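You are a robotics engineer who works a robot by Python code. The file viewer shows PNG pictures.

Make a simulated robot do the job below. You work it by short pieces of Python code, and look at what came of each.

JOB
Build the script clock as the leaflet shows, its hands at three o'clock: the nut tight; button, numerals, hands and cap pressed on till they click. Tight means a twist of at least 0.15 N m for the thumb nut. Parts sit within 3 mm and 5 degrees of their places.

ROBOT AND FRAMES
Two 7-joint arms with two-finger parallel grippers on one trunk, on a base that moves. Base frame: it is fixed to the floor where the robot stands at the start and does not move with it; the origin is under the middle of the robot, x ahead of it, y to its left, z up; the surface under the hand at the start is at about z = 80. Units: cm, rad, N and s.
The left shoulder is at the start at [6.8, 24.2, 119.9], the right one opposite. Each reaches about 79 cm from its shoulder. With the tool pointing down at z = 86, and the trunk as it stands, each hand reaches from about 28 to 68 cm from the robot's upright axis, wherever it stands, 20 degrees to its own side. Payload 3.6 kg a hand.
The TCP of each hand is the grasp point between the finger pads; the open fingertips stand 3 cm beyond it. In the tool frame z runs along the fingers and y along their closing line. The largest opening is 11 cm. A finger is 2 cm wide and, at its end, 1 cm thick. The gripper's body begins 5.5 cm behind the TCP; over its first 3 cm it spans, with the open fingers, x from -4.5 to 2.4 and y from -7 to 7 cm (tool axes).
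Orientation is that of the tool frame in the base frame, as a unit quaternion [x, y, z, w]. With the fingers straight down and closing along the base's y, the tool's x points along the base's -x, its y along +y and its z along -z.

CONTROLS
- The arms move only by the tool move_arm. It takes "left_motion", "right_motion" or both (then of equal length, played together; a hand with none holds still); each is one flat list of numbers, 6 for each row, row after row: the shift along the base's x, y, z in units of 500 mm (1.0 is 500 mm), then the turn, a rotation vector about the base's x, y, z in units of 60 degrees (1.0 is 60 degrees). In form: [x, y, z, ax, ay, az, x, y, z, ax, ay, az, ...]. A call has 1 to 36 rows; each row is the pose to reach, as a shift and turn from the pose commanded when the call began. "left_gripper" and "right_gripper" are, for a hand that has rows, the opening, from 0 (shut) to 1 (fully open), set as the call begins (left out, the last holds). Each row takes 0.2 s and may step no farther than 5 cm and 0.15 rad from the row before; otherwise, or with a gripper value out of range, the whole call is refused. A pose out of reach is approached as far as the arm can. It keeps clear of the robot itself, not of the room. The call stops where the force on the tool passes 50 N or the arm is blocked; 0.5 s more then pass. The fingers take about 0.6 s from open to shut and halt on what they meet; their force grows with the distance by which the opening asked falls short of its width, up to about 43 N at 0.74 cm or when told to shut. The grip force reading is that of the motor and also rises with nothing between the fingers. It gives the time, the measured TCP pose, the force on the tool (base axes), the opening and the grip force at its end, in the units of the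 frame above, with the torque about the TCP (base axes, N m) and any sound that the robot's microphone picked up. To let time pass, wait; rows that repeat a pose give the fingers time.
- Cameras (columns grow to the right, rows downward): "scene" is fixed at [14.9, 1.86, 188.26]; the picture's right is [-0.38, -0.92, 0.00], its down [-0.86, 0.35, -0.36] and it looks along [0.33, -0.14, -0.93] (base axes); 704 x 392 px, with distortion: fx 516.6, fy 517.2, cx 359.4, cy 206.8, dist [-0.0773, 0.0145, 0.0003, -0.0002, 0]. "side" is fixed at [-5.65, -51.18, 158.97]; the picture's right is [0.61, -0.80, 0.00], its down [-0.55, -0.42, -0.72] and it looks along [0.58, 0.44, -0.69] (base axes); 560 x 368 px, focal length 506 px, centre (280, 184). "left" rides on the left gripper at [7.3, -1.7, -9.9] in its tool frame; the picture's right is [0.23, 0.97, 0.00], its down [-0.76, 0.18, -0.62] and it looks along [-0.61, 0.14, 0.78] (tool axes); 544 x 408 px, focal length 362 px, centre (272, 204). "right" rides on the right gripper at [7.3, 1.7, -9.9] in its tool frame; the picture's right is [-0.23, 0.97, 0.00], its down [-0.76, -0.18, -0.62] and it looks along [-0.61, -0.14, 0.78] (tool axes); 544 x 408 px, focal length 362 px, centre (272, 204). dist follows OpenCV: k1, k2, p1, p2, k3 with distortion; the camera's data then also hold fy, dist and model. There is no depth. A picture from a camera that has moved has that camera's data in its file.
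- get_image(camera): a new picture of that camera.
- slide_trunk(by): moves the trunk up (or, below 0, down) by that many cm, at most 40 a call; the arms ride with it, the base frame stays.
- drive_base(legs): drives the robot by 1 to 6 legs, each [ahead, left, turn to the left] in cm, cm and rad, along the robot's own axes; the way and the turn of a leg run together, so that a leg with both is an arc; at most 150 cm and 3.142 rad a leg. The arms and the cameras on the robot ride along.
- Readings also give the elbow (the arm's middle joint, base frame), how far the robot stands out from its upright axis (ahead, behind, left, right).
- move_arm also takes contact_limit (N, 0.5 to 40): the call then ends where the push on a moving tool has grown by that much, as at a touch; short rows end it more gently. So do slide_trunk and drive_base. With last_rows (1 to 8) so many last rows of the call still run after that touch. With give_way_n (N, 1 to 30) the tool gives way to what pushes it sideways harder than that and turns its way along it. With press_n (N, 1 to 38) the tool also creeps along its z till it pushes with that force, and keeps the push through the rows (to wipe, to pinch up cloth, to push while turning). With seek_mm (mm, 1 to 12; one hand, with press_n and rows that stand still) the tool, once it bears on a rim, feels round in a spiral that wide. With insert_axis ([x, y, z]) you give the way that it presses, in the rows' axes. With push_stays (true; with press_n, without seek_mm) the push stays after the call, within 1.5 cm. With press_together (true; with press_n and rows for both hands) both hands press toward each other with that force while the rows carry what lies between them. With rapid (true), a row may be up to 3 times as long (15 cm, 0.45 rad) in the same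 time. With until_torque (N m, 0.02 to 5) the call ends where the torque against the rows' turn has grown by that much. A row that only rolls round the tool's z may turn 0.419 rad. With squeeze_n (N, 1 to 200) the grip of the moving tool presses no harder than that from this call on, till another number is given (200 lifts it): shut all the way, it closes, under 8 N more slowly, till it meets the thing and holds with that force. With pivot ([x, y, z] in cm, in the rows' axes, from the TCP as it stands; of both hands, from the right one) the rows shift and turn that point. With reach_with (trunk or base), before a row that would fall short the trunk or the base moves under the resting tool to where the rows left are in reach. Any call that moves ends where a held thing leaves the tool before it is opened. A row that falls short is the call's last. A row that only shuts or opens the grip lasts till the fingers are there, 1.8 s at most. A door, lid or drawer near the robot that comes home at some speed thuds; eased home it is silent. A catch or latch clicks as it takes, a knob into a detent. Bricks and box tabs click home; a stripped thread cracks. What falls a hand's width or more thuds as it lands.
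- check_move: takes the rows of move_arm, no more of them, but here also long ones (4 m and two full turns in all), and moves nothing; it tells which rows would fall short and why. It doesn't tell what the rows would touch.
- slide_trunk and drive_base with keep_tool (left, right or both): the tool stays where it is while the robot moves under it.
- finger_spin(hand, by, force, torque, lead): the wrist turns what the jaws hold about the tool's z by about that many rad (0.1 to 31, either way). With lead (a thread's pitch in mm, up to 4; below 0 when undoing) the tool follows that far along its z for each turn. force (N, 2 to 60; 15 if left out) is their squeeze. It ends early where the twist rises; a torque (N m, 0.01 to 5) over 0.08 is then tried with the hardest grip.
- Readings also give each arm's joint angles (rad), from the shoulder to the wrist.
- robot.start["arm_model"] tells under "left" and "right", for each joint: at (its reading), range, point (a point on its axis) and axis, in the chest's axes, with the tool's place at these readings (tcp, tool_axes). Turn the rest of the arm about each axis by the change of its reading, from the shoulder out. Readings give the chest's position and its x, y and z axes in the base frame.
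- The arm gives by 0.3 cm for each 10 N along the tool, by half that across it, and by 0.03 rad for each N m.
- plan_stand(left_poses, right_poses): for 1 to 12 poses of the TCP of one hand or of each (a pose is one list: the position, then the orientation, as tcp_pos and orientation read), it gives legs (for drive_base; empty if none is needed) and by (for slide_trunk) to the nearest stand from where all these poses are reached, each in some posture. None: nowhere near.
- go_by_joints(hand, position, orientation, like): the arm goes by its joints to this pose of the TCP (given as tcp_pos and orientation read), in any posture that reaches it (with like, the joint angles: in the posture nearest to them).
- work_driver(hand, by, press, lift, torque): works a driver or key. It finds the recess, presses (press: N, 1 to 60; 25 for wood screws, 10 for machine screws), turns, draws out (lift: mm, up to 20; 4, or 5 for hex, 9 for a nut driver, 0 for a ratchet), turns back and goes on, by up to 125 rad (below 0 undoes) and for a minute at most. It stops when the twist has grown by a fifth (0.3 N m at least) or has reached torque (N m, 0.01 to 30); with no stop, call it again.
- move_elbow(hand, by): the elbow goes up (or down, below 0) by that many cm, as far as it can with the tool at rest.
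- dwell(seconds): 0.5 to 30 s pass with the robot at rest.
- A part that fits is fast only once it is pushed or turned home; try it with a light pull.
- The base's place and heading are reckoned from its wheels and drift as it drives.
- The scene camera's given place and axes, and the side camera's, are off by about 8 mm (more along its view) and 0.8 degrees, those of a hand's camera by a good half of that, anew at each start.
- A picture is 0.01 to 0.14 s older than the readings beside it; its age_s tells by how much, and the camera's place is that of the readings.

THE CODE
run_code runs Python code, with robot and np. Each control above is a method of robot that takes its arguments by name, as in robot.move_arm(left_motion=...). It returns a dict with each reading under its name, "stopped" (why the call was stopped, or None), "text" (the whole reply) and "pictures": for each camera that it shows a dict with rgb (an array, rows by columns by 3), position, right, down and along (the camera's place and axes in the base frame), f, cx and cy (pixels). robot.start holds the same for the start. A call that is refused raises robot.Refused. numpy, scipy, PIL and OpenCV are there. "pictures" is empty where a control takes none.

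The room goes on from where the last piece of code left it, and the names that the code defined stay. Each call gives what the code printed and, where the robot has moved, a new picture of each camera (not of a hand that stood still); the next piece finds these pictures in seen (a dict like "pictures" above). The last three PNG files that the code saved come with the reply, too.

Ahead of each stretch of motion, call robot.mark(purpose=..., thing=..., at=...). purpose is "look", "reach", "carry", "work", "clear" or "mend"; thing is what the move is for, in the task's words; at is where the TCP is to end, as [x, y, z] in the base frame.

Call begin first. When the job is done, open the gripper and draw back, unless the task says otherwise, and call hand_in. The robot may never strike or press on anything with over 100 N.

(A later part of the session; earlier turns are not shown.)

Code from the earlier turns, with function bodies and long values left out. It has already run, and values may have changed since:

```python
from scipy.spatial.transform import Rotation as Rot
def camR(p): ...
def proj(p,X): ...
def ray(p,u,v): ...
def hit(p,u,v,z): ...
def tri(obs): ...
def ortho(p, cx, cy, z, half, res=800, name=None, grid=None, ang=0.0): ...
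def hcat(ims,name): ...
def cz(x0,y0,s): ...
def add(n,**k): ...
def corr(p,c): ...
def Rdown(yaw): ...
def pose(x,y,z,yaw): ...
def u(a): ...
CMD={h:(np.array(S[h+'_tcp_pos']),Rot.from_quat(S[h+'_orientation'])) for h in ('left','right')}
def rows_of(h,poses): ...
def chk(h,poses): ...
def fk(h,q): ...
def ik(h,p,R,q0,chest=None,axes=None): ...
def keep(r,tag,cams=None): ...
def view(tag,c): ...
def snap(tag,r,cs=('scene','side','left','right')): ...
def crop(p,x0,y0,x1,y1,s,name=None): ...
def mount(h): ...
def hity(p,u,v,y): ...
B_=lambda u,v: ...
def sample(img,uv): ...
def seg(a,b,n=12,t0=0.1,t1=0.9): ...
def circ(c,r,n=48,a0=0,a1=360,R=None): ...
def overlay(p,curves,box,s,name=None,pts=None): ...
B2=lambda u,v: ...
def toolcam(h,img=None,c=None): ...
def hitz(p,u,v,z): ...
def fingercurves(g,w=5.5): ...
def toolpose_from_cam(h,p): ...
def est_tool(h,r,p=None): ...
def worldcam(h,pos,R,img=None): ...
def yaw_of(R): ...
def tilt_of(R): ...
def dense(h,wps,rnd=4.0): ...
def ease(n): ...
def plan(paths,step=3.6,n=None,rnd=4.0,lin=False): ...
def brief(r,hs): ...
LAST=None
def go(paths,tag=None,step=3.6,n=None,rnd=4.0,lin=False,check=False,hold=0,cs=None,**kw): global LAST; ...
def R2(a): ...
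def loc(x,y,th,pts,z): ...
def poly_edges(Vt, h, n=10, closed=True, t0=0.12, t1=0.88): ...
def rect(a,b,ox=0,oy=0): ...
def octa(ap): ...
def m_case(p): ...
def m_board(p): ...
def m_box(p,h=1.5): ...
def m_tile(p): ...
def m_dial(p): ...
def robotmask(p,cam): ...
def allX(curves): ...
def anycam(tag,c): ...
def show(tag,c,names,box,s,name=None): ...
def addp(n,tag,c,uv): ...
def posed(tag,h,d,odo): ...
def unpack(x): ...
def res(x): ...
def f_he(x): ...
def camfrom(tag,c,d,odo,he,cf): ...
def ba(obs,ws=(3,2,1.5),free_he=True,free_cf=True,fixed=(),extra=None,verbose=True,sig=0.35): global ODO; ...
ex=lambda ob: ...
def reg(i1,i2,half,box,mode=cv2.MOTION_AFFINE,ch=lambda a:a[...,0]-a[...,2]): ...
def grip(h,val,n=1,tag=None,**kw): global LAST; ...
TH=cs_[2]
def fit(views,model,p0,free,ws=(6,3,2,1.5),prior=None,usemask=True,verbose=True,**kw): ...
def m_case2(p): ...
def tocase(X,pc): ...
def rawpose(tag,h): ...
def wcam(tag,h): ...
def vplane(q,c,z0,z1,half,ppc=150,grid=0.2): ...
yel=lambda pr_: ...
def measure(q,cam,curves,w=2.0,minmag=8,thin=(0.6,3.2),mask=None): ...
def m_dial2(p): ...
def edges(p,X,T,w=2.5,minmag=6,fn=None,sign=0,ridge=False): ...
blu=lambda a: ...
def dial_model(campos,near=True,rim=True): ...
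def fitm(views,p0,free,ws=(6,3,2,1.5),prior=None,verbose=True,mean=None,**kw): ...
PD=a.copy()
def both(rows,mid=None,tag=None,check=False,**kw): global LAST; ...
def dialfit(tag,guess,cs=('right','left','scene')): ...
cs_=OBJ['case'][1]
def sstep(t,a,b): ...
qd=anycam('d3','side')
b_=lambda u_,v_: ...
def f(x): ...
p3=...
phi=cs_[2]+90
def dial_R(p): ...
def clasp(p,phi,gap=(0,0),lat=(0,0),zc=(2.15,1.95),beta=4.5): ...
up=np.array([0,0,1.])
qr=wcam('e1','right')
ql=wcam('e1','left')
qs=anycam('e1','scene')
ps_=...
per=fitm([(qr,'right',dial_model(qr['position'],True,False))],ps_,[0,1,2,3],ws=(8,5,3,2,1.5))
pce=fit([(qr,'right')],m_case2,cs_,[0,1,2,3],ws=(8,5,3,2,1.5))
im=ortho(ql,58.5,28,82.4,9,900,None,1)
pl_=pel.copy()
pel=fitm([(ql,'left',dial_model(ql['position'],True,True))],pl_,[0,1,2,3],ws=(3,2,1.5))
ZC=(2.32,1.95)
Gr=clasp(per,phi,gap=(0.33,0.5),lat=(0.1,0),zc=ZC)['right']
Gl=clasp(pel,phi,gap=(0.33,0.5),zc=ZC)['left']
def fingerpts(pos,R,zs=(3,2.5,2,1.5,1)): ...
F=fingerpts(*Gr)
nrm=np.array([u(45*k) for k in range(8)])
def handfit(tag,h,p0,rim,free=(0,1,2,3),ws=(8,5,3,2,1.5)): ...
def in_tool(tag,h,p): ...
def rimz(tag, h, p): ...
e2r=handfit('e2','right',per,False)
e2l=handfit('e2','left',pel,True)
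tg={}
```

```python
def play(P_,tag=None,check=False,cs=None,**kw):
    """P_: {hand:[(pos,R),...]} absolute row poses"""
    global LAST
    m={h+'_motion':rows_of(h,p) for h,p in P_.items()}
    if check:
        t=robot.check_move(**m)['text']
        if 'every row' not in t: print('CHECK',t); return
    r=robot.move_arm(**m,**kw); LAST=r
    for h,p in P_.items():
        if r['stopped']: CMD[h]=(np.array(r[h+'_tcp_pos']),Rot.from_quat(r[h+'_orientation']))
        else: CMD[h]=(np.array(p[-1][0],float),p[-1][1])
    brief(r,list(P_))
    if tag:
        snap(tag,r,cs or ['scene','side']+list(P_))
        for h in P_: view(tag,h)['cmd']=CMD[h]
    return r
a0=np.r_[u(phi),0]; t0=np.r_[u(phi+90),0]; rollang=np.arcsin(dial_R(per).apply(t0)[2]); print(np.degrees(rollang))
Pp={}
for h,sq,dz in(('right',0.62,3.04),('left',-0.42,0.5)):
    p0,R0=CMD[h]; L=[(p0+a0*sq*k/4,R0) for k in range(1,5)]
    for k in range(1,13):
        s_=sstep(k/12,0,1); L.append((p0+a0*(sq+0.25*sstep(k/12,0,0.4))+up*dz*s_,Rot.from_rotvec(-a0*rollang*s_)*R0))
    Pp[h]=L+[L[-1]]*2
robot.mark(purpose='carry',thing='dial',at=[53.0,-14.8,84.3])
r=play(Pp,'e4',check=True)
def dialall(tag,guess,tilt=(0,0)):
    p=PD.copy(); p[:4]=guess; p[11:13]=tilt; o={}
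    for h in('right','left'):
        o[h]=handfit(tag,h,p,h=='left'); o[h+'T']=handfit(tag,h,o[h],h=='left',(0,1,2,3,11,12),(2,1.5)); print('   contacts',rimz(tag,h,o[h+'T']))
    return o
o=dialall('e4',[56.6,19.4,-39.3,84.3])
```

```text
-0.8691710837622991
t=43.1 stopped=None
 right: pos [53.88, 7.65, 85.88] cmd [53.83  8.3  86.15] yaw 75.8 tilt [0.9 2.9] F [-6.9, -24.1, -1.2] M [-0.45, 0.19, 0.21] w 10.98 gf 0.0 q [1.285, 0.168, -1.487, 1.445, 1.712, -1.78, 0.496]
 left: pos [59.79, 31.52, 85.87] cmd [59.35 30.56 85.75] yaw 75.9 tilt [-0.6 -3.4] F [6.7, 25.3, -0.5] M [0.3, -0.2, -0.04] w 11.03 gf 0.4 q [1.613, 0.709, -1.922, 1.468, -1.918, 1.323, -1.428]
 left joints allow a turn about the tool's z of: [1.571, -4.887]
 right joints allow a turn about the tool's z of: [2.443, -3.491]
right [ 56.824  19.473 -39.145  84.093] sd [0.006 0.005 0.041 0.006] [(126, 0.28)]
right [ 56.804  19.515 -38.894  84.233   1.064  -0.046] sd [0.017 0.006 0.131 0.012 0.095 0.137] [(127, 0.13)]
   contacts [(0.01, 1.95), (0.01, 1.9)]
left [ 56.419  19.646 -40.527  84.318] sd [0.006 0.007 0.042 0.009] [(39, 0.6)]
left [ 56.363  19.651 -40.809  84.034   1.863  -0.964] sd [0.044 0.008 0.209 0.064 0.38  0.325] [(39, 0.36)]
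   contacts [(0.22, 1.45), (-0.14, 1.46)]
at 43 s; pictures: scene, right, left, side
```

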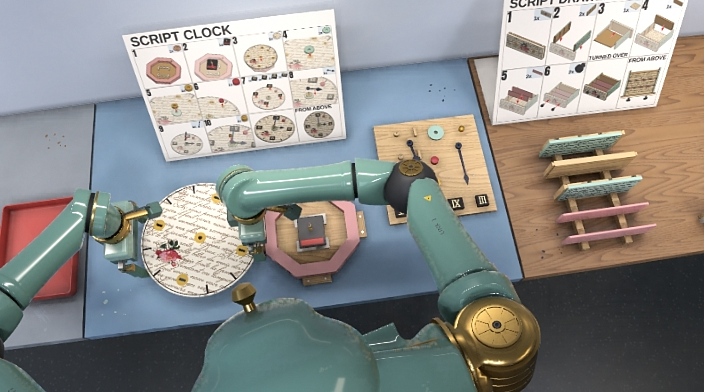

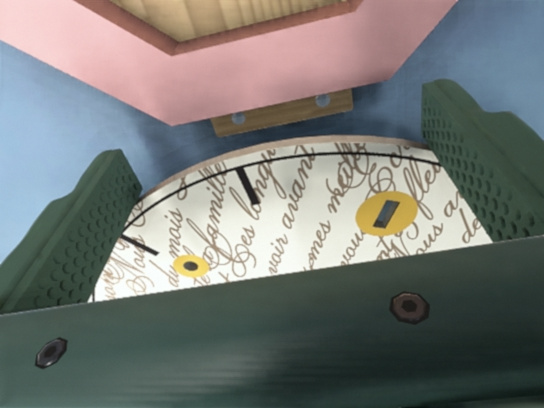

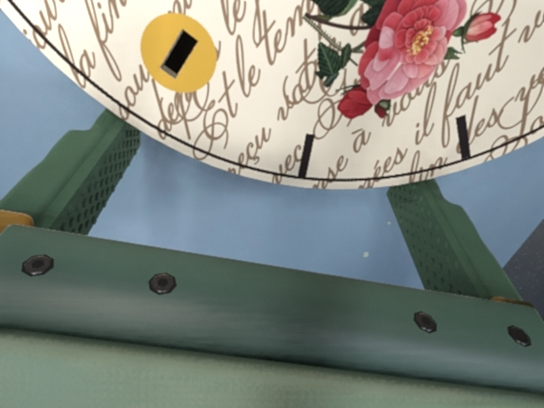

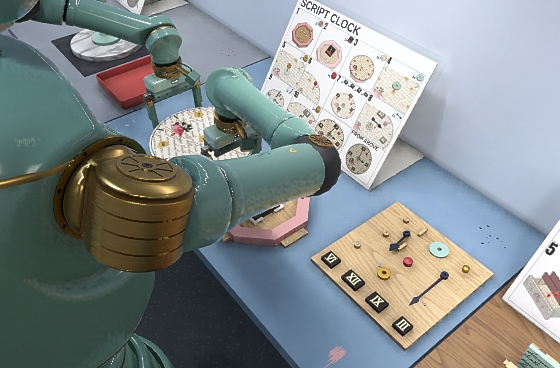

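```python
def carry_guess(p,tag0,tag1,h):
    pos0,R0=view(tag0,h)['pose']; wcam(tag1,h); pos1,R1=view(tag1,h)['pose']; g_=p.copy()
    g_[[0,1,3]]=pos1+R1.apply(R0.inv().apply(p[[0,1,3]]-pos0)); g_[2]=p[2]+yaw_of(R1)-yaw_of(R0); return g_
gl=o['rightT'].copy(); gl[:2]=[56.7,19.8]; gl[2]=-39.1
DT={'e4':{'right':o['rightT'],'left':handfit('e4','left',gl,True)}}; print(rimz('e4','left',DT['e4']['left']))
qs=anycam('e4','scene'); DT['e4']['scene']=fitm([(qs,'scene',dial_model(qs['position'],False))],o['rightT'],[0,1,2],ws=(2,2,1.5))
def rigid_rows(c,rows,extra=None):
    """c: dial centre; rows: (dx,dy,dz,yaw)"""
    out={}
    for h in('right','left'):
        p0,R0=CMD[h]; L=[]
        for k,q_ in enumerate(rows):
            G_=Rot.from_euler('z',q_[3],degrees=True); p=c+G_.apply(p0-c)+np.array(q_[:3])
            if extra and h in extra: p=p+np.array(extra[h])*sstep((k+1)/len(rows),0,0.4)
            L.append((p,G_*R0))
        out[h]=L
    return out
def ramp(n,a=0.2):
    t=np.arange(1,n+1)/n; return np.where(t<a,t*t/(2*a),np.where(t>1-a,(1-a)-(1-t)**2/(2*a),t-a/2))/(1-a)
cD=np.array([56.78,19.55,85.9]); tot=np.array([50.63,-2.72])-cD[:2]; rot=24.75
N=26; s_=np.r_[np.zeros(4),ramp(N-4)]*0.33
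rows=[(tot[0]*s_[k],tot[1]*s_[k],2.3*sstep((k+1)/N,0,0.45),rot*s_[k]) for k in range(N)]
r=play(rigid_rows(cD,rows,{'right':[0,0,0.42]}),'e5',check=True)
def track(t0_,t1_):
    DT[t1_]={}
    for h in('right','left'):
        g_=carry_guess(DT[t0_][h],t0_,t1_,h); g_[11:13]=0
        DT[t1_][h]=handfit(t1_,h,g_,False,(0,1,2,3,11,12)); print('   contacts',rimz(t1_,h,DT[t1_][h]))
track('e4','e5')
```

```text
left [ 56.773  19.731 -38.909  84.268] sd [0.003 0.004 0.028 0.006] [(168, 0.19)]
[(-0.15, 1.45), (-0.14, 1.36)]
[ 56.801  19.399 -38.955] sd [0.007 0.008 0.057] [(201, 0.11)]
t=48.6 stopped=None
 right: pos [53.47, -0.06, 88.76] cmd [53.43  0.65 88.87] yaw 83.9 tilt [0.2 2.8] F [-3.6, -25.1, 0.5] M [-0.54, 0.13, 0.2] w 10.98 gf 0.2 q [1.3, 0.408, -1.429, 1.67, 1.801, -1.857, 0.356]
 left: pos [56.02, 24.32, 88.01] cmd [55.73 23.47 88.05] yaw 84.0 tilt [-0.3 -3.2] F [3.9, 24.1, -1.5] M [0.42, -0.16, -0.14] w 11.02 gf 0.5 q [1.644, 0.644, -1.899, 1.674, -2.019, 1.381, -1.023]
 left joints allow a turn about the tool's z of: [2.094, -4.538]
 right joints allow a turn about the tool's z of: [2.793, -3.491]
right [ 54.829  12.117 -30.912  86.771  -0.663   0.407] sd [0.009 0.007 0.071 0.012 0.099 0.074] [(128, 0.14)]
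   contacts [(0.01, 1.95), (0.02, 1.89)]
left [ 54.698  12.297 -30.952  86.686  -0.575   0.319] sd [0.013 0.006 0.073 0.025 0.147 0.087] [(118, 0.09)]
   contacts [(-0.17, 1.43), (-0.18, 1.38)]
at 49 s; pictures: scene, right, left, side
```

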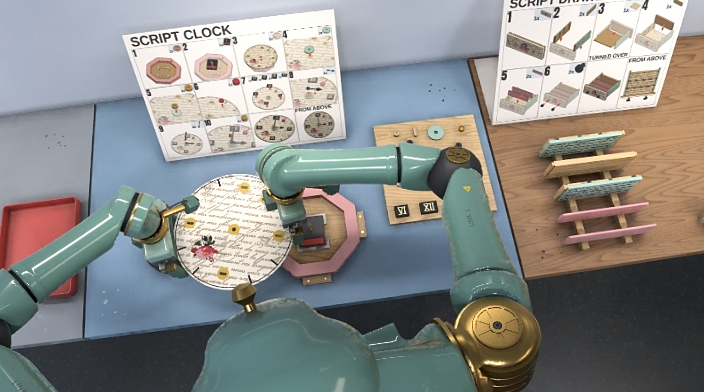

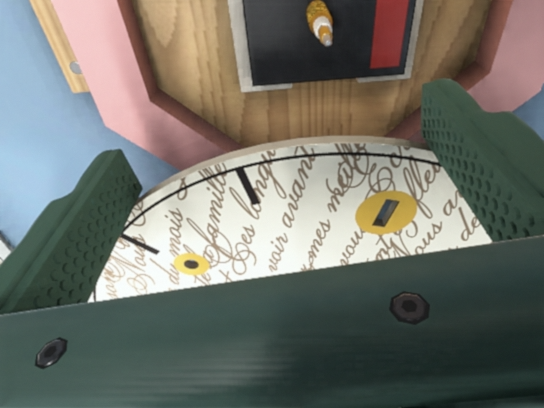

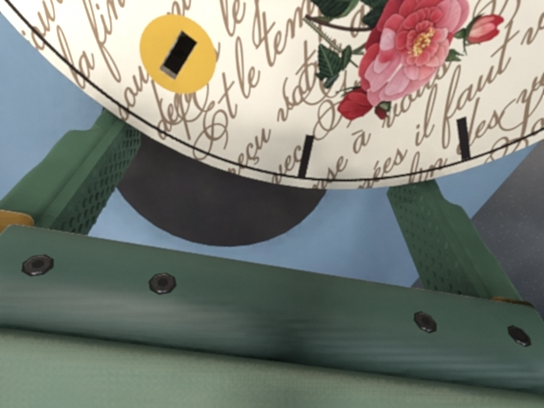

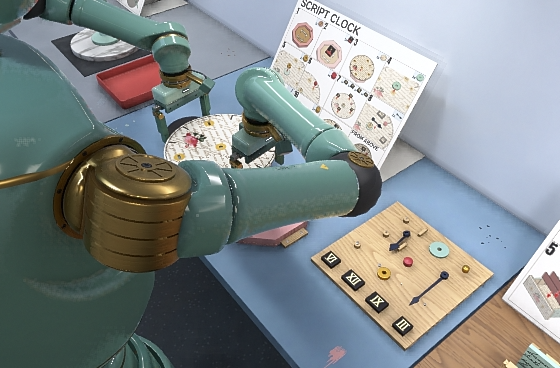

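```python
pc_e5=fit([(wcam('e5','right'),'right')],m_case2,cs_,[0,1,2,3],ws=(8,5,3,2,1.5))
qs=anycam('e5','scene'); g_=DT['e5']['right'].copy(); g_[3]=86.73
DT['e5']['scene']=fitm([(qs,'scene',dial_model(qs['position'],False))],g_,[0,1,2],ws=(2,2,1.5))
cD=np.r_[DT['e5']['right'][:2],86.7]; tot=pc_e5[:2]-cD[:2]; rot=-14.33-DT['e5']['right'][2]; print(tot,cs_[:2]-DT['e5']['scene'][:2],rot)
N=35; s_=ramp(N,0.14)
rows=[(tot[0]*s_[k],tot[1]*s_[k],0,rot*s_[k]) for k in range(N)]
r=play(rigid_rows(cD,rows,{'right':[0,0,-0.08],'left':[0,0,0.12]}),'e6',check=True)
track('e5','e6')
```

```text
[ 50.647  -2.697 -14.276  82.044   9.969   7.465] sd [0.003 0.007 0.083 0.005] n 96 med 0.21
[ 54.822  12.001 -30.958] sd [0.007 0.008 0.054] [(206, 0.11)]
[ -4.183 -14.814] [ -4.215 -14.818] 16.582376254857138
t=56.0 stopped=None
 right: pos [52.74, -14.84, 88.79] cmd [ 52.57 -14.09  88.79] yaw 100.4 tilt [-0.6  2.9] F [5.2, -25.5, -0.6] M [-0.55, 0.0, 0.24] w 10.98 gf 0.4 q [1.22, 0.815, -1.326, 1.838, 1.834, -1.824, -0.197]
 left: pos [48.31, 9.07, 88.07] cmd [48.27  8.44 88.17] yaw 100.5 tilt [ 0.4 -3. ] F [-3.7, 25.7, -0.9] M [0.44, -0.07, -0.14] w 11.02 gf 0.3 q [1.571, 0.311, -1.831, 1.792, -2.206, 1.491, -0.288]
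 left joints allow a turn about the tool's z of: [2.793, -3.665]
 right joints allow a turn about the tool's z of: [3.316, -2.793]
right [ 50.511  -2.858 -14.326  86.816  -0.681   0.321] sd [0.01  0.009 0.087 0.012 0.105 0.078] [(129, 0.12)]
   contacts [(0.02, 1.96), (0.02, 1.9)]
left [ 50.49   -2.757 -14.472  86.708  -0.679   0.26 ] sd [0.01  0.004 0.051 0.024 0.121 0.091] [(116, 0.1)]
   contacts [(-0.17, 1.42), (-0.19, 1.39)]
at 56 s; pictures: scene, right, left, side
```

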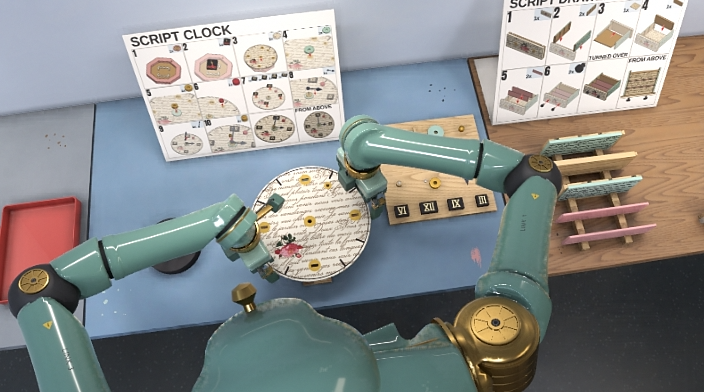

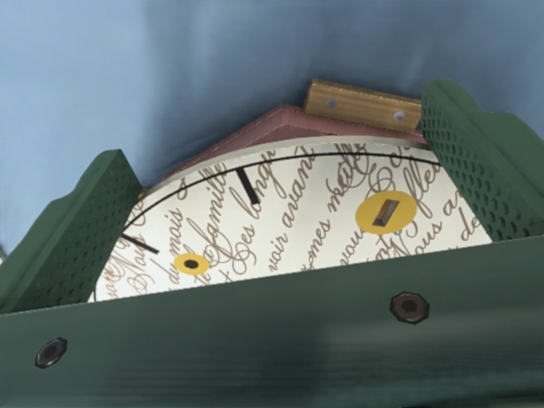

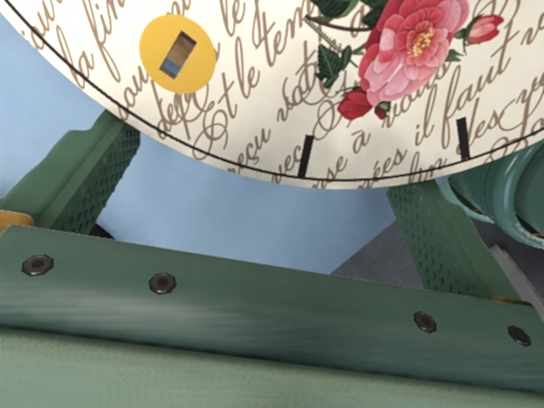

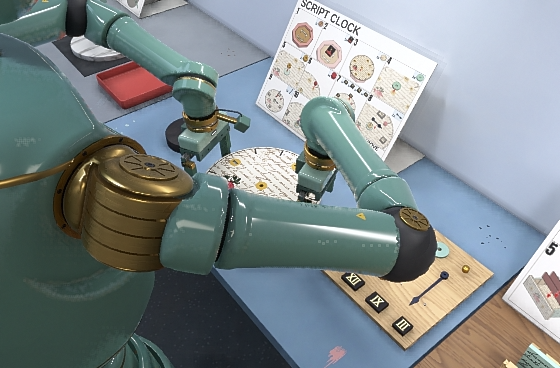

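```python
qs=anycam('e6','scene'); qd=anycam('e6','side')
cs_sc=fit([(anycam('m1','scene'),'scene')],m_case2,cs_,[0,1,2],ws=(1.5,1.2))
cs_sc2=fit([(anycam('m1','scene'),'scene'),(anycam('start','side'),'side')],m_case2,cs_,[0,1,2,3],ws=(1.5,1.2))
g_=DT['e6']['right'].copy(); g_[3]=86.76
vs=[(qs,'scene',dial_model(qs['position'],False)),(qd,'side',dial_model(qd['position'],False))]
a=fitm(vs[:1],g_,[0,1,2],ws=(2,1.5,1.5)); b=fitm(vs[:1],a,[0,1,2,3],ws=(1.5,)); c=fitm(vs,a,[0,1,2,3],ws=(2,1.5)); c2=fitm(vs,c,[0,1,2,3,11,12],ws=(1.5,))
# cleat at 3 o'clock, learnt from earlier right-hand views
def m_cleat(k):
    def m(p):
        x,y,th,z,ao,ai,r1,hw,dz,rs,sp=p
        Vt=loc(x,y,th+k,[[10.05,-hw],[r1,-hw],[r1,hw],[10.05,hw]],z-dz); out=poly_edges(Vt,0.6,14,False)
        for s in(-1,1): out.append((*circ(loc(x,y,th+k,[[rs,s*sp]],z-dz+0.02)[0],0.3,14),0))
        return out+poly_edges(loc(x,y,th,octa(ao),z),1.9,24)
    return m
pcl=np.r_[fit([(wcam('e4','right'),'right')],m_case2,cs_,[0,1,2,3],ws=(8,5,3,2,1.5)),12.0,3.0,1.35,11.05,1.8]
q4=wcam('e4','right'); pcl=fit([(q4,'right')],m_cleat(90),pcl,[6,7,8,9,10],ws=(6,4,2,1.5))
qr=wcam('e6','right'); g2=pcl.copy(); g2[:4]=[50.62,-2.75,-14.33,82.0]
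hcat([overlay(q4,[allX(m_cleat(90)(pcl))],(130,40,430,170),3),overlay(qr,[allX(m_cleat(-90)(g2))],(130,60,430,210),3)],'a.png')
hcat([ortho(qs,*a[:2],a[3],1.5,600,None,0.2),ortho(anycam('d1','scene'),*cs_[:2],85.7,1.5,600,None,0.2),ortho(qd,*c[:2],c[3],1.5,600,None,0.2)],'b.png')
```

```text
[ 50.604  -2.817 -14.339  81.962   9.969   7.465] sd [0.007 0.007 0.171] n 214 med 0.08
[ 50.603  -2.819 -14.39   81.969   9.969   7.465] sd [0.008 0.006 0.11  0.012] n 571 med 0.08
[ 50.566  -2.963 -14.413] sd [0.006 0.008 0.052] [(240, 0.11)]
[ 50.609  -2.971 -14.415  86.635] sd [0.018 0.008 0.052 0.05 ] [(240, 0.09)]
[ 50.574  -2.961 -14.382  86.73 ] sd [0.009 0.007 0.047 0.016] [(243, 0.1), (82, 0.14)]
[ 50.569  -2.961 -14.393  86.754  -0.693   0.486] sd [0.011 0.007 0.054 0.028 0.137 0.096] [(243, 0.09), (83, 0.14)]
[ 50.664  -2.66  -14.393  81.93    9.969   7.465] sd [0.005 0.003 0.052 0.009] n 87 med 0.12
[ 50.664  -2.66  -14.393  81.93    9.969   7.465  12.01    2.974   1.298  10.837   1.789] sd [4.999 0.007 0.032 0.017 0.006] n 94 med 0.14
at 56 s; pictures: a.png, b.png
```

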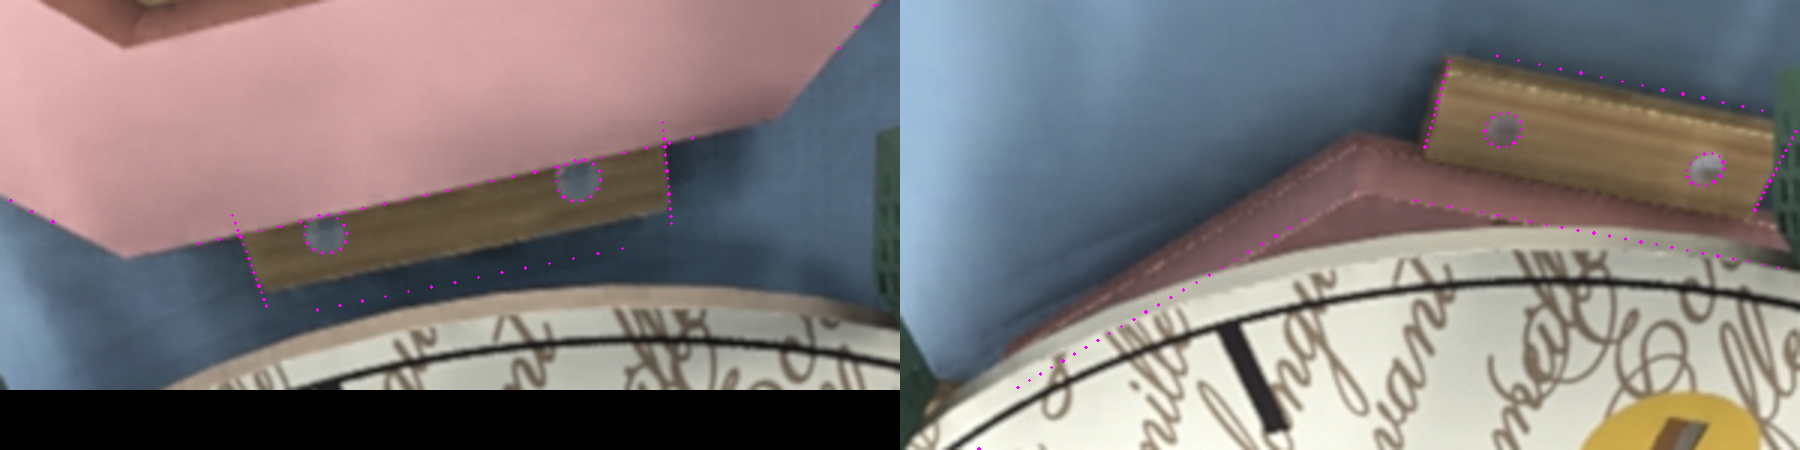

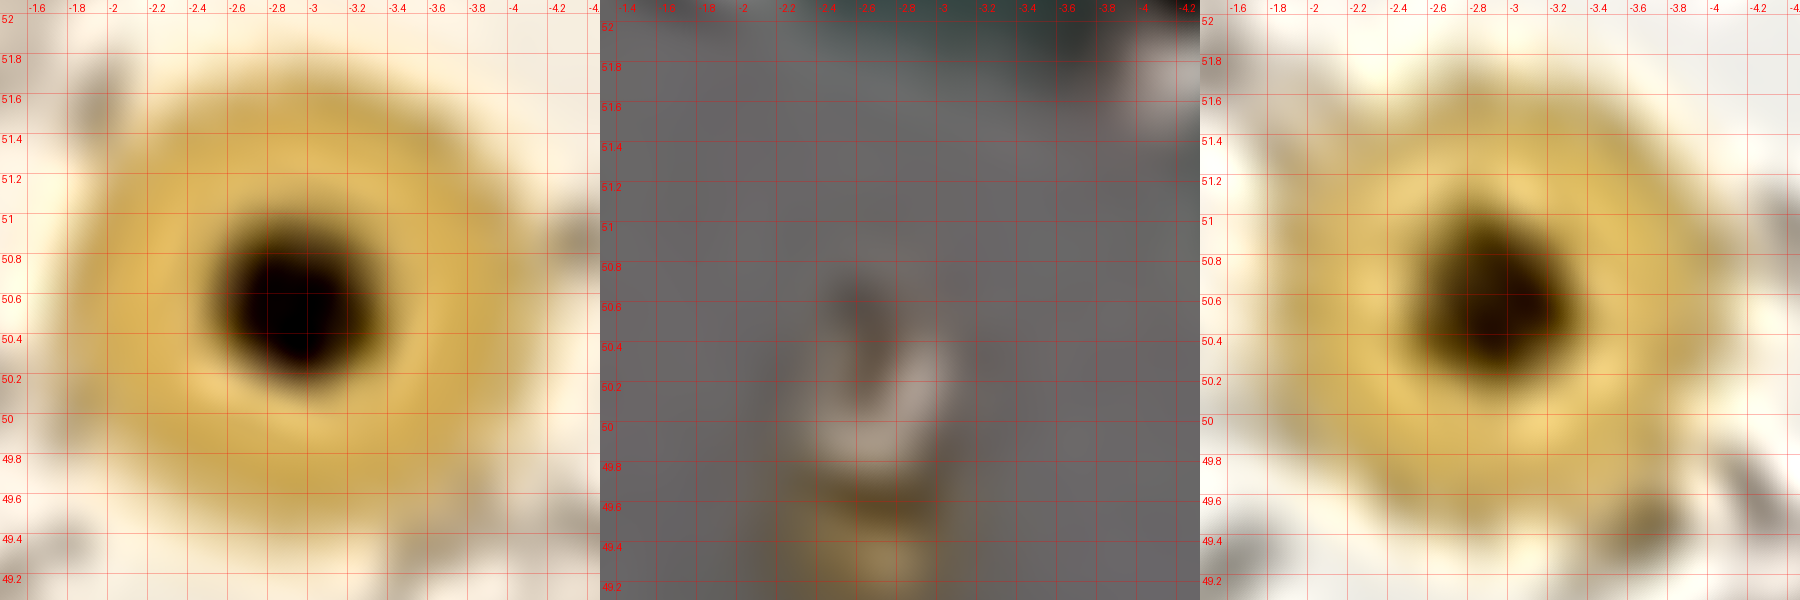

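```python
g3=g2.copy(); g3[6]=11.6
g3=fit([(qr,'right')],lambda p:m_cleat(-90)(p)[:5],g3,[0,1,2,6],ws=(3,2,1.5)); print('offset by right cam',g3[:2]-DT['e6']['right'][:2])
def adj_rows(c,d,yaw,tilt,dz,N,frac=0.35,hold=2,sq=0.):
    out={}; ph=yaw_of(CMD['right'][1]); a0=np.r_[u(ph),0]; t0=np.r_[u(ph+90),0]; tv=np.radians([tilt[0],tilt[1],0]); zz=ramp(N,0.2)
    for h,sg in(('right',-1),('left',1)):
        p0,R0=CMD[h]; L=[]
        for k in range(N):
            s=sstep((k+1)/N,0,frac); G_=Rot.from_rotvec(s*np.r_[0,0,np.radians(yaw)]); T_=Rot.from_rotvec(s*tv)
            p=c+(G_*T_).apply(p0-c)+s*np.r_[d,0]+up*dz*zz[k]-sg*a0*sq*s
            L.append((p,G_*Rot.from_rotvec(s*a0*(tv@a0))*R0))
        out[h]=L+[L[-1]]*hold
    return out
robot.mark(purpose='work',thing='dial',at=[52.8,-14.7,84.35])
r=play(adj_rows(np.array([50.55,-2.9,88.4]),np.array([0.06,0.14]),0.05,(0.66,-0.35),-2.3,12,0.3),'e7')
def scenefit(tag,g_):
    qs=anycam(tag,'scene'); qd=anycam(tag,'side'); vs=[(qs,'scene',dial_model(qs['position'],False)),(qd,'side',dial_model(qd['position'],False))]
    print('scene',end=' '); a=fitm(vs[:1],g_,[0,1,2],ws=(2,1.5,1.5)); print('scene+side',end=' '); return a,fitm(vs,a,[0,1,2,3],ws=(2,1.5))
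track('e6','e7')
g_=DT['e7']['right'].copy(); g_[3]=(DT['e7']['right'][3]+DT['e7']['left'][3])/2; a,c=scenefit('e7',g_)
```

```text
[ 50.603  -2.756 -14.241  82.      9.969   7.465  11.645   2.974   1.298  10.837   1.789] sd [0.026 0.009 0.14  0.008] n 44 med 0.19
offset by right cam [0.092 0.102]
t=58.9 stopped=None
 right: pos [52.9, -14.72, 86.39] cmd [ 52.64 -13.95  86.38] yaw 100.7 tilt [-0.3  2.7] F [3.8, -23.8, -0.7] M [-0.54, -0.07, 0.3] w 10.98 gf 0.1 q [1.171, 0.796, -1.328, 1.803, 1.761, -1.777, -0.237]
 left: pos [48.23, 9.22, 85.83] cmd [48.32  8.58 85.98] yaw 100.8 tilt [ 0.8 -3. ] F [-3.3, 22.9, -1.1] M [0.39, 0.01, 0.02] w 11.03 gf 0.7 q [1.529, 0.304, -1.854, 1.766, -2.241, 1.456, -0.272]
 left joints allow a turn about the tool's z of: [2.967, -3.665]
 right joints allow a turn about the tool's z of: [3.316, -2.793]
right [ 50.594  -2.72  -14.024  84.506  -0.422   0.048] sd [0.01  0.009 0.087 0.012 0.109 0.079] [(128, 0.14)]
   contacts [(0.01, 1.96), (0.01, 1.89)]
left [ 50.434  -2.672 -14.121  84.4    -0.331  -0.031] sd [0.011 0.004 0.059 0.025 0.128 0.101] [(119, 0.1)]
   contacts [(-0.16, 1.42), (-0.17, 1.39)]
scene [ 50.614  -2.842 -14.099] sd [0.006 0.007 0.053] [(245, 0.1)]
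scene+side [ 50.596  -2.836 -14.079  84.502] sd [0.009 0.007 0.048 0.017] [(243, 0.11), (74, 0.12)]
at 59 s; pictures: scene, right, left, side
```

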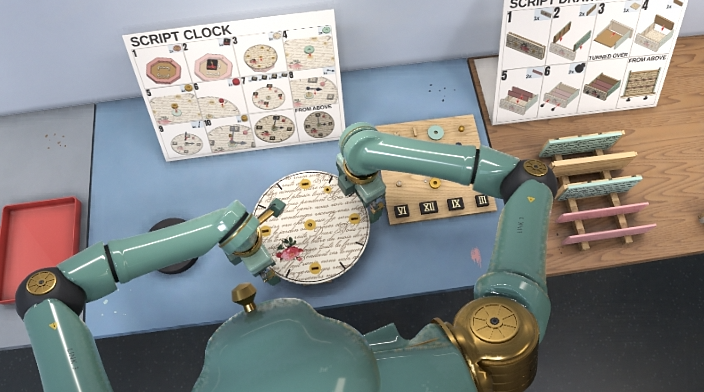

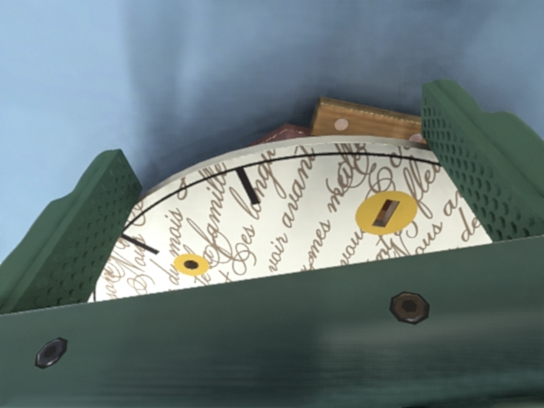

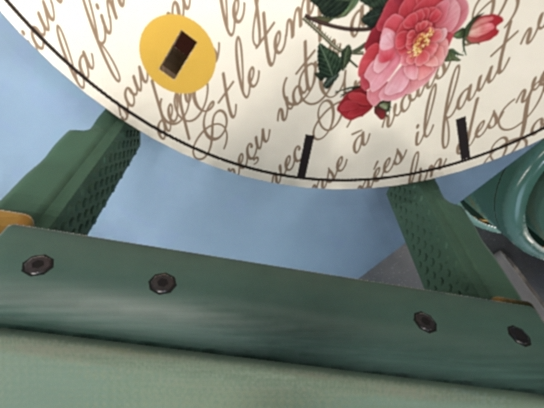

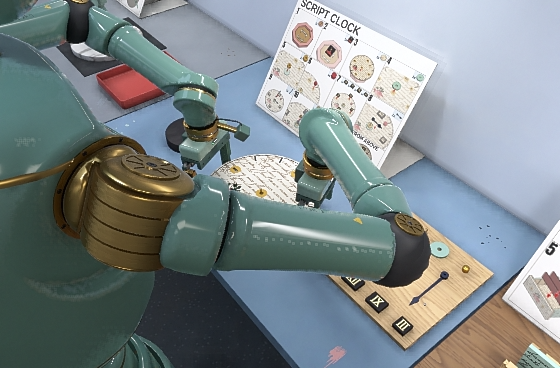

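```python
r=play(adj_rows(np.array([50.6,-2.8,86.1]),np.array([0.0,0.03]),-0.24,(0.3,0),-1.05,7,0.3),'e8')
track('e7','e8')
g_=DT['e8']['right'].copy(); g_[3]=(DT['e8']['right'][3]+DT['e8']['left'][3])/2; a,c=scenefit('e8',g_)
```

```text
t=60.8 stopped=None
 right: pos [52.72, -14.84, 85.31] cmd [ 52.59 -13.93  85.27] yaw 100.4 tilt [0.1 2.8] F [3.0, -22.8, -0.4] M [-0.48, -0.01, 0.27] w 10.99 gf 0.2 q [1.145, 0.791, -1.33, 1.792, 1.721, -1.747, -0.248]
 left: pos [48.27, 9.3, 84.86] cmd [48.36  8.62 84.99] yaw 100.7 tilt [ 1.  -3.1] F [-4.3, 22.7, -0.5] M [0.39, -0.01, -0.12] w 11.02 gf 0.5 q [1.513, 0.302, -1.862, 1.754, -2.255, 1.438, -0.272]
 left joints allow a turn about the tool's z of: [2.967, -3.665]
 right joints allow a turn about the tool's z of: [3.316, -2.793]
right [ 50.541  -2.755 -14.379  83.461   0.502  -0.073] sd [0.009 0.009 0.086 0.012 0.108 0.079] [(128, 0.11)]
   contacts [(0.0, 1.96), (0.01, 1.89)]
left [ 50.519  -2.614 -14.389  83.397   0.399  -0.343] sd [0.01  0.003 0.05  0.025 0.128 0.094] [(119, 0.1)]
   contacts [(-0.16, 1.41), (-0.18, 1.4)]
scene [ 50.58   -2.823 -14.395] sd [0.006 0.008 0.052] [(232, 0.1)]
scene+side [ 50.577  -2.82  -14.381  83.436] sd [0.009 0.007 0.047 0.018] [(231, 0.1), (68, 0.12)]
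at 61 s; pictures: scene, right, left, side
```

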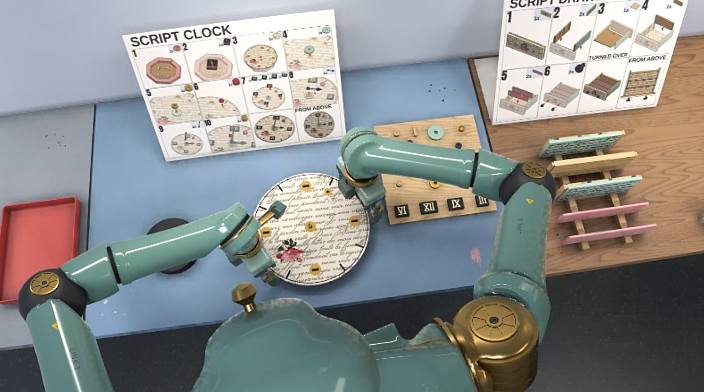

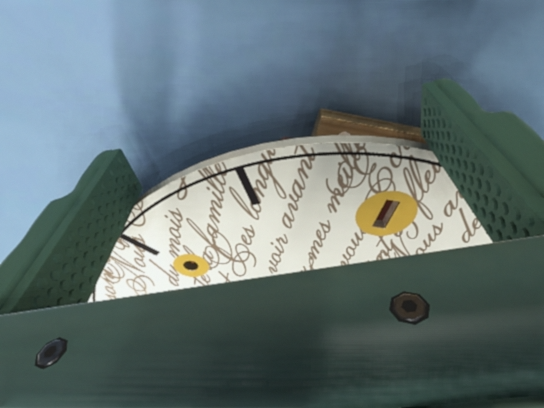

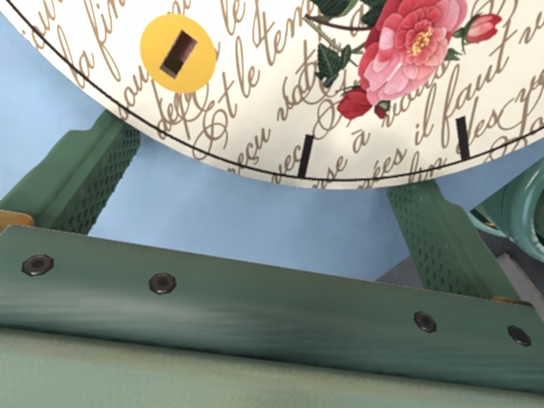

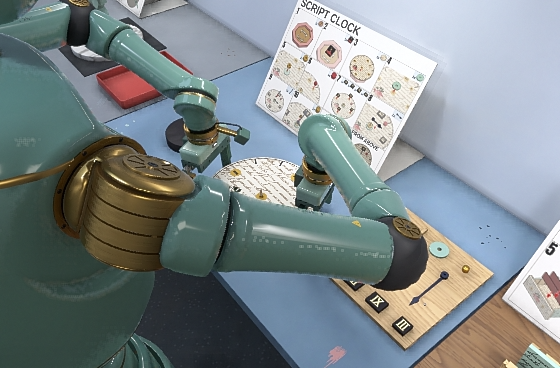

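```python
r=play(adj_rows(np.array([50.6,-2.8,85.1]),np.array([0.02,0.01]),0.04,(-0.25,0.1),-1.16,7,0.3),'e9')
track('e8','e9')
g_=DT['e9']['right'].copy(); g_[3]=(DT['e9']['right'][3]+DT['e9']['left'][3])/2; a,c=scenefit('e9',g_)
crop(view('e9','right')['p'],120,200,280,300,6,'a.png')
```

```text
t=62.7 stopped=None
 right: pos [52.85, -14.86, 84.34] cmd [ 52.62 -13.92  84.15] yaw 100.5 tilt [-0.   2.8] F [4.7, -24.3, 5.3] M [-0.51, 0.05, 0.2] w 10.98 gf 0.0 q [1.126, 0.782, -1.328, 1.77, 1.7, -1.728, -0.272]
 left: pos [48.32, 9.25, 83.86] cmd [48.38  8.63 83.79] yaw 100.6 tilt [ 0.9 -3.1] F [-2.8, 25.0, 3.6] M [0.3, 0.04, -0.1] w 11.02 gf 0.1 q [1.491, 0.297, -1.871, 1.731, -2.264, 1.419, -0.272]
 left joints allow a turn about the tool's z of: [2.967, -3.665]
 right joints allow a turn about the tool's z of: [3.316, -2.618]
right [ 50.634  -2.69  -14.332  82.473   0.045  -0.103] sd [0.01  0.009 0.087 0.012 0.109 0.08 ] [(128, 0.14)]
   contacts [(0.01, 1.96), (0.01, 1.89)]
left [ 50.49   -2.607 -14.403  82.464   0.034  -0.137] sd [0.013 0.004 0.069 0.025 0.13  0.109] [(116, 0.1)]
   contacts [(-0.17, 1.42), (-0.18, 1.39)]
scene [ 50.625  -2.793 -14.332] sd [0.006 0.008 0.052] [(226, 0.1)]
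scene+side [ 50.63   -2.79  -14.306  82.445] sd [0.01  0.007 0.049 0.019] [(225, 0.1), (66, 0.13)]
at 63 s; pictures: scene, right, left, side, a.png
```

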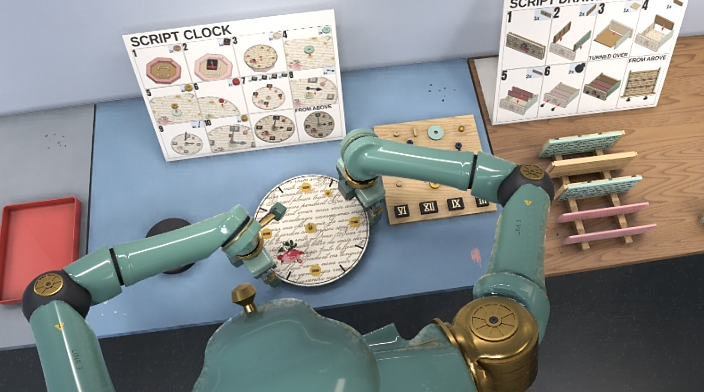

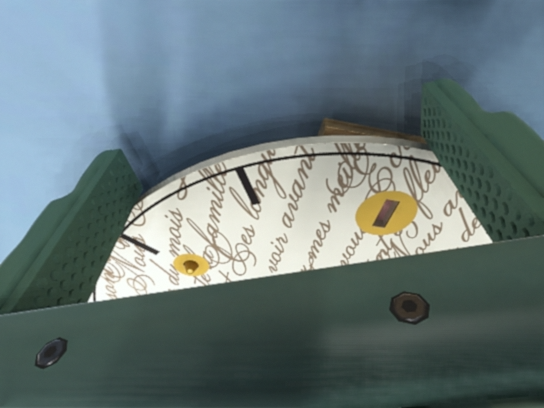

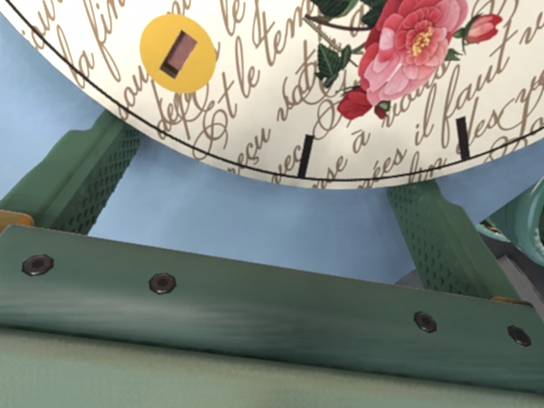

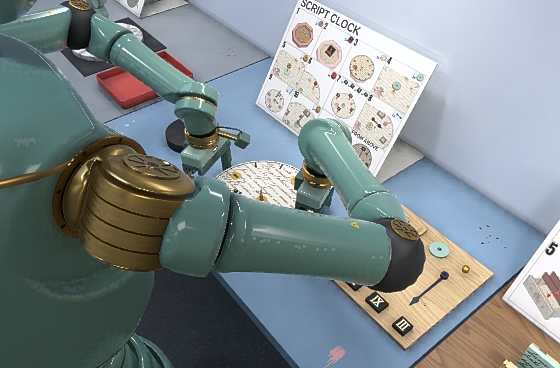

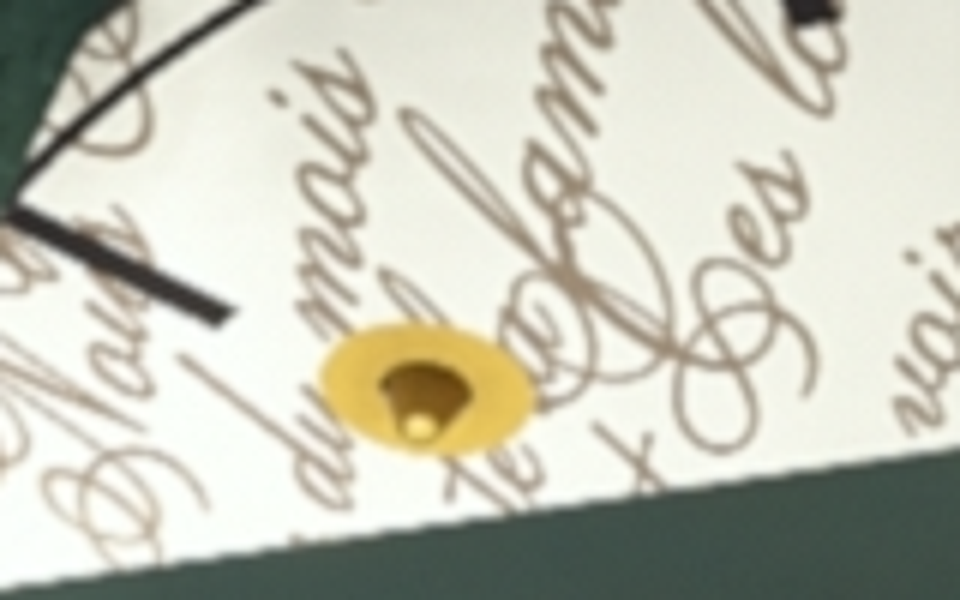

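```python
DIAL=c.copy(); DIAL[:4]=[50.62,-2.79,-14.32,82.45]; DIAL[11:13]=0
ph=100.5; a0=np.r_[u(ph),0]
robot.mark(purpose='clear',thing='dial',at=[53.0,-15.6,87.5])
Pp={}
for h,sg in(('right',-1),('left',1)):
    p0,R0=CMD[h]; Pp[h]=[(p0+sg*a0*1.6*s+up*0.15*s,R0) for s in ramp(6,0.2)]
r=play(Pp)
YW=TH+90
pw=np.array([61.92,-37.68])
robot.mark(purpose='reach',thing='washer',at=[*map(float,pw),83.95])
pr,pl=CMD['right'][0],CMD['left'][0]
r=go({'right':[(pr+[0.1,-0.5,5.5],Rdown(98)),((*pw,90),Rdown(YW)),((*pw,87.0),Rdown(YW))],'left':[(pl+[-0.1,0.5,7],Rdown(98)),((46,30,98),Rdown(60))]},'w1',check=True,rnd=2.7,right_gripper=0.5)
```

```text
t=64.5 stopped=None
 right: pos [53.0, -15.45, 84.46] cmd [ 52.91 -15.49  84.3 ] yaw 100.3 tilt [-0.3  4.6] F [0.1, 0.0, 0.1] M [-0.03, 0.01, 0.01] w 10.98 gf 0.1 q [1.115, 0.806, -1.311, 1.765, 1.712, -1.696, -0.318]
 left: pos [48.13, 9.96, 84.06] cmd [48.08 10.2  83.94] yaw 100.3 tilt [ 1.2 -4.3] F [-0.4, 0.3, 0.3] M [0.05, -0.03, 0.01] w 11.02 gf 0.0 q [1.491, 0.335, -1.868, 1.772, -2.274, 1.4, -0.267]
 left joints allow a turn about the tool's z of: [2.967, -3.665]
 right joints allow a turn about the tool's z of: [3.316, -2.618]
t=67.4 stopped=None
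 right: pos [62.0, -37.48, 87.03] cmd [ 61.92 -37.68  87.  ] yaw 75.8 tilt [ 0.1 -0.3] F [-0.3, -0.5, 0.2] M [-0.03, 0.02, 0.0] w 5.46 gf 0.0 q [1.223, 0.887, -1.19, 1.117, 1.831, -1.726, -0.606]
 left: pos [46.07, 29.77, 98.15] cmd [46. 30. 98.] yaw 59.9 tilt [-0.1  0.1] F [-0.4, -0.5, 0.2] M [0.01, -0.02, 0.01] w 11.02 gf 0.1 q [1.991, 0.96, -2.007, 2.206, -2.019, 1.567, -1.344]
 left joints allow a turn about the tool's z of: [1.745, -4.887]
 right joints allow a turn about the tool's z of: [3.665, -2.443]
at 67 s; pictures: scene, right, left, side
```

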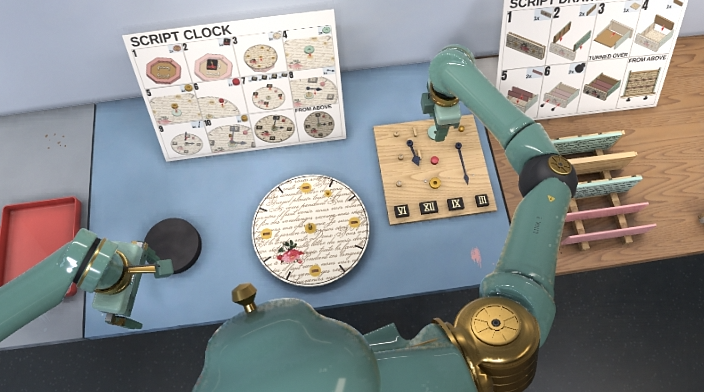

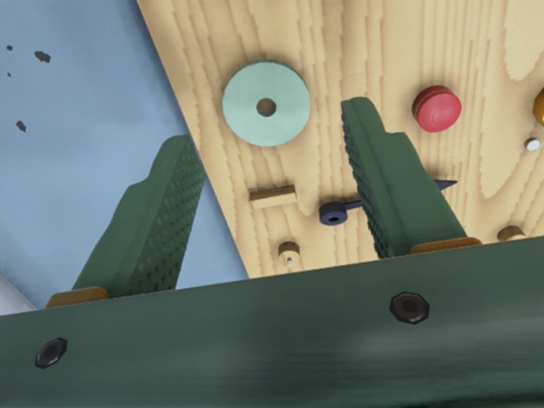

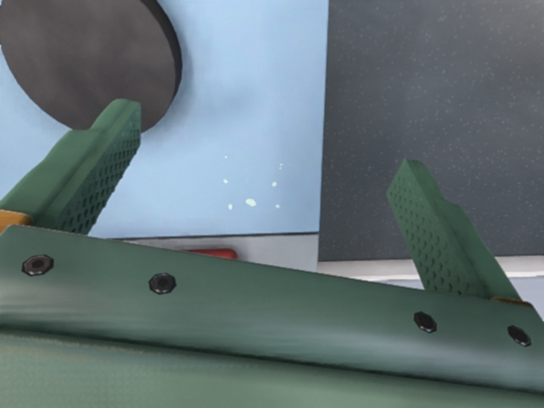

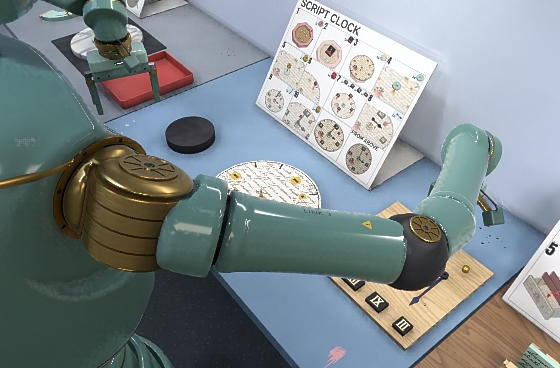

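```python
def settle(tag,h='right'):
    v=view(tag,h); p_,R_=est_tool(h,v['r'],v['p']); print('reading-cmd',(p_-CMD[h][0]).round(2),'tilt',tilt_of(R_).round(2)); return p_-CMD[h][0]
settle('w1'); view('w1','right')['raw']=est_tool('right',view('w1','right')['r'],view('w1','right')['p'])
def cyl_model(campos,hole=True,n=60,side=True,fn=None):
    # p: x,y,ztop,r,h,rhole
    def m(p):
        x,y,z,r,hh,rh=p[:6]; kw={} if fn is None else dict(fn=fn)
        X,T=circ((x,y,z),r,n); d=campos[:2]-np.array([x,y]); a=np.degrees(np.arctan2(d[1],d[0]))
        out=[(*circ((x,y,z),r,n//2,a+95,a+265),0,kw)]
        if side:
            out.append((*circ((x,y,z-hh),r,n//3,a-60,a+60),0,kw))
            if np.linalg.norm(campos-[x,y,z])<25: out.append((*circ((x,y,z),r,n//3,a-50,a+50),0,dict(minmag=3)))
        if hole: out.append((*circ((x,y,z),rh,20),0))
        return out
    return m
q=wcam('w1','right')
hcat([crop(q,200,40,330,165,6),crop(q,390,65,490,150,7)],'a.png')
crop(q,290,160,490,250,7,'b.png')
# board height by wood grain registration against the far views
def boardref(cx,cy,half,res):
    return [np.array(ortho(wcam(t,'right'),cx,cy,80.87,half,res)).astype(np.float32) for t in('drv','start')]
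hcat([ortho(q,59,-36,80.87,9,720,None,1),ortho(wcam('drv','right'),59,-36,80.87,9,720,None,1)],'c.png')
```

```text
reading-cmd [0.04 0.13 0.08] tilt [ 0.1  -0.22]
at 67 s; pictures: a.png, b.png, c.png
```

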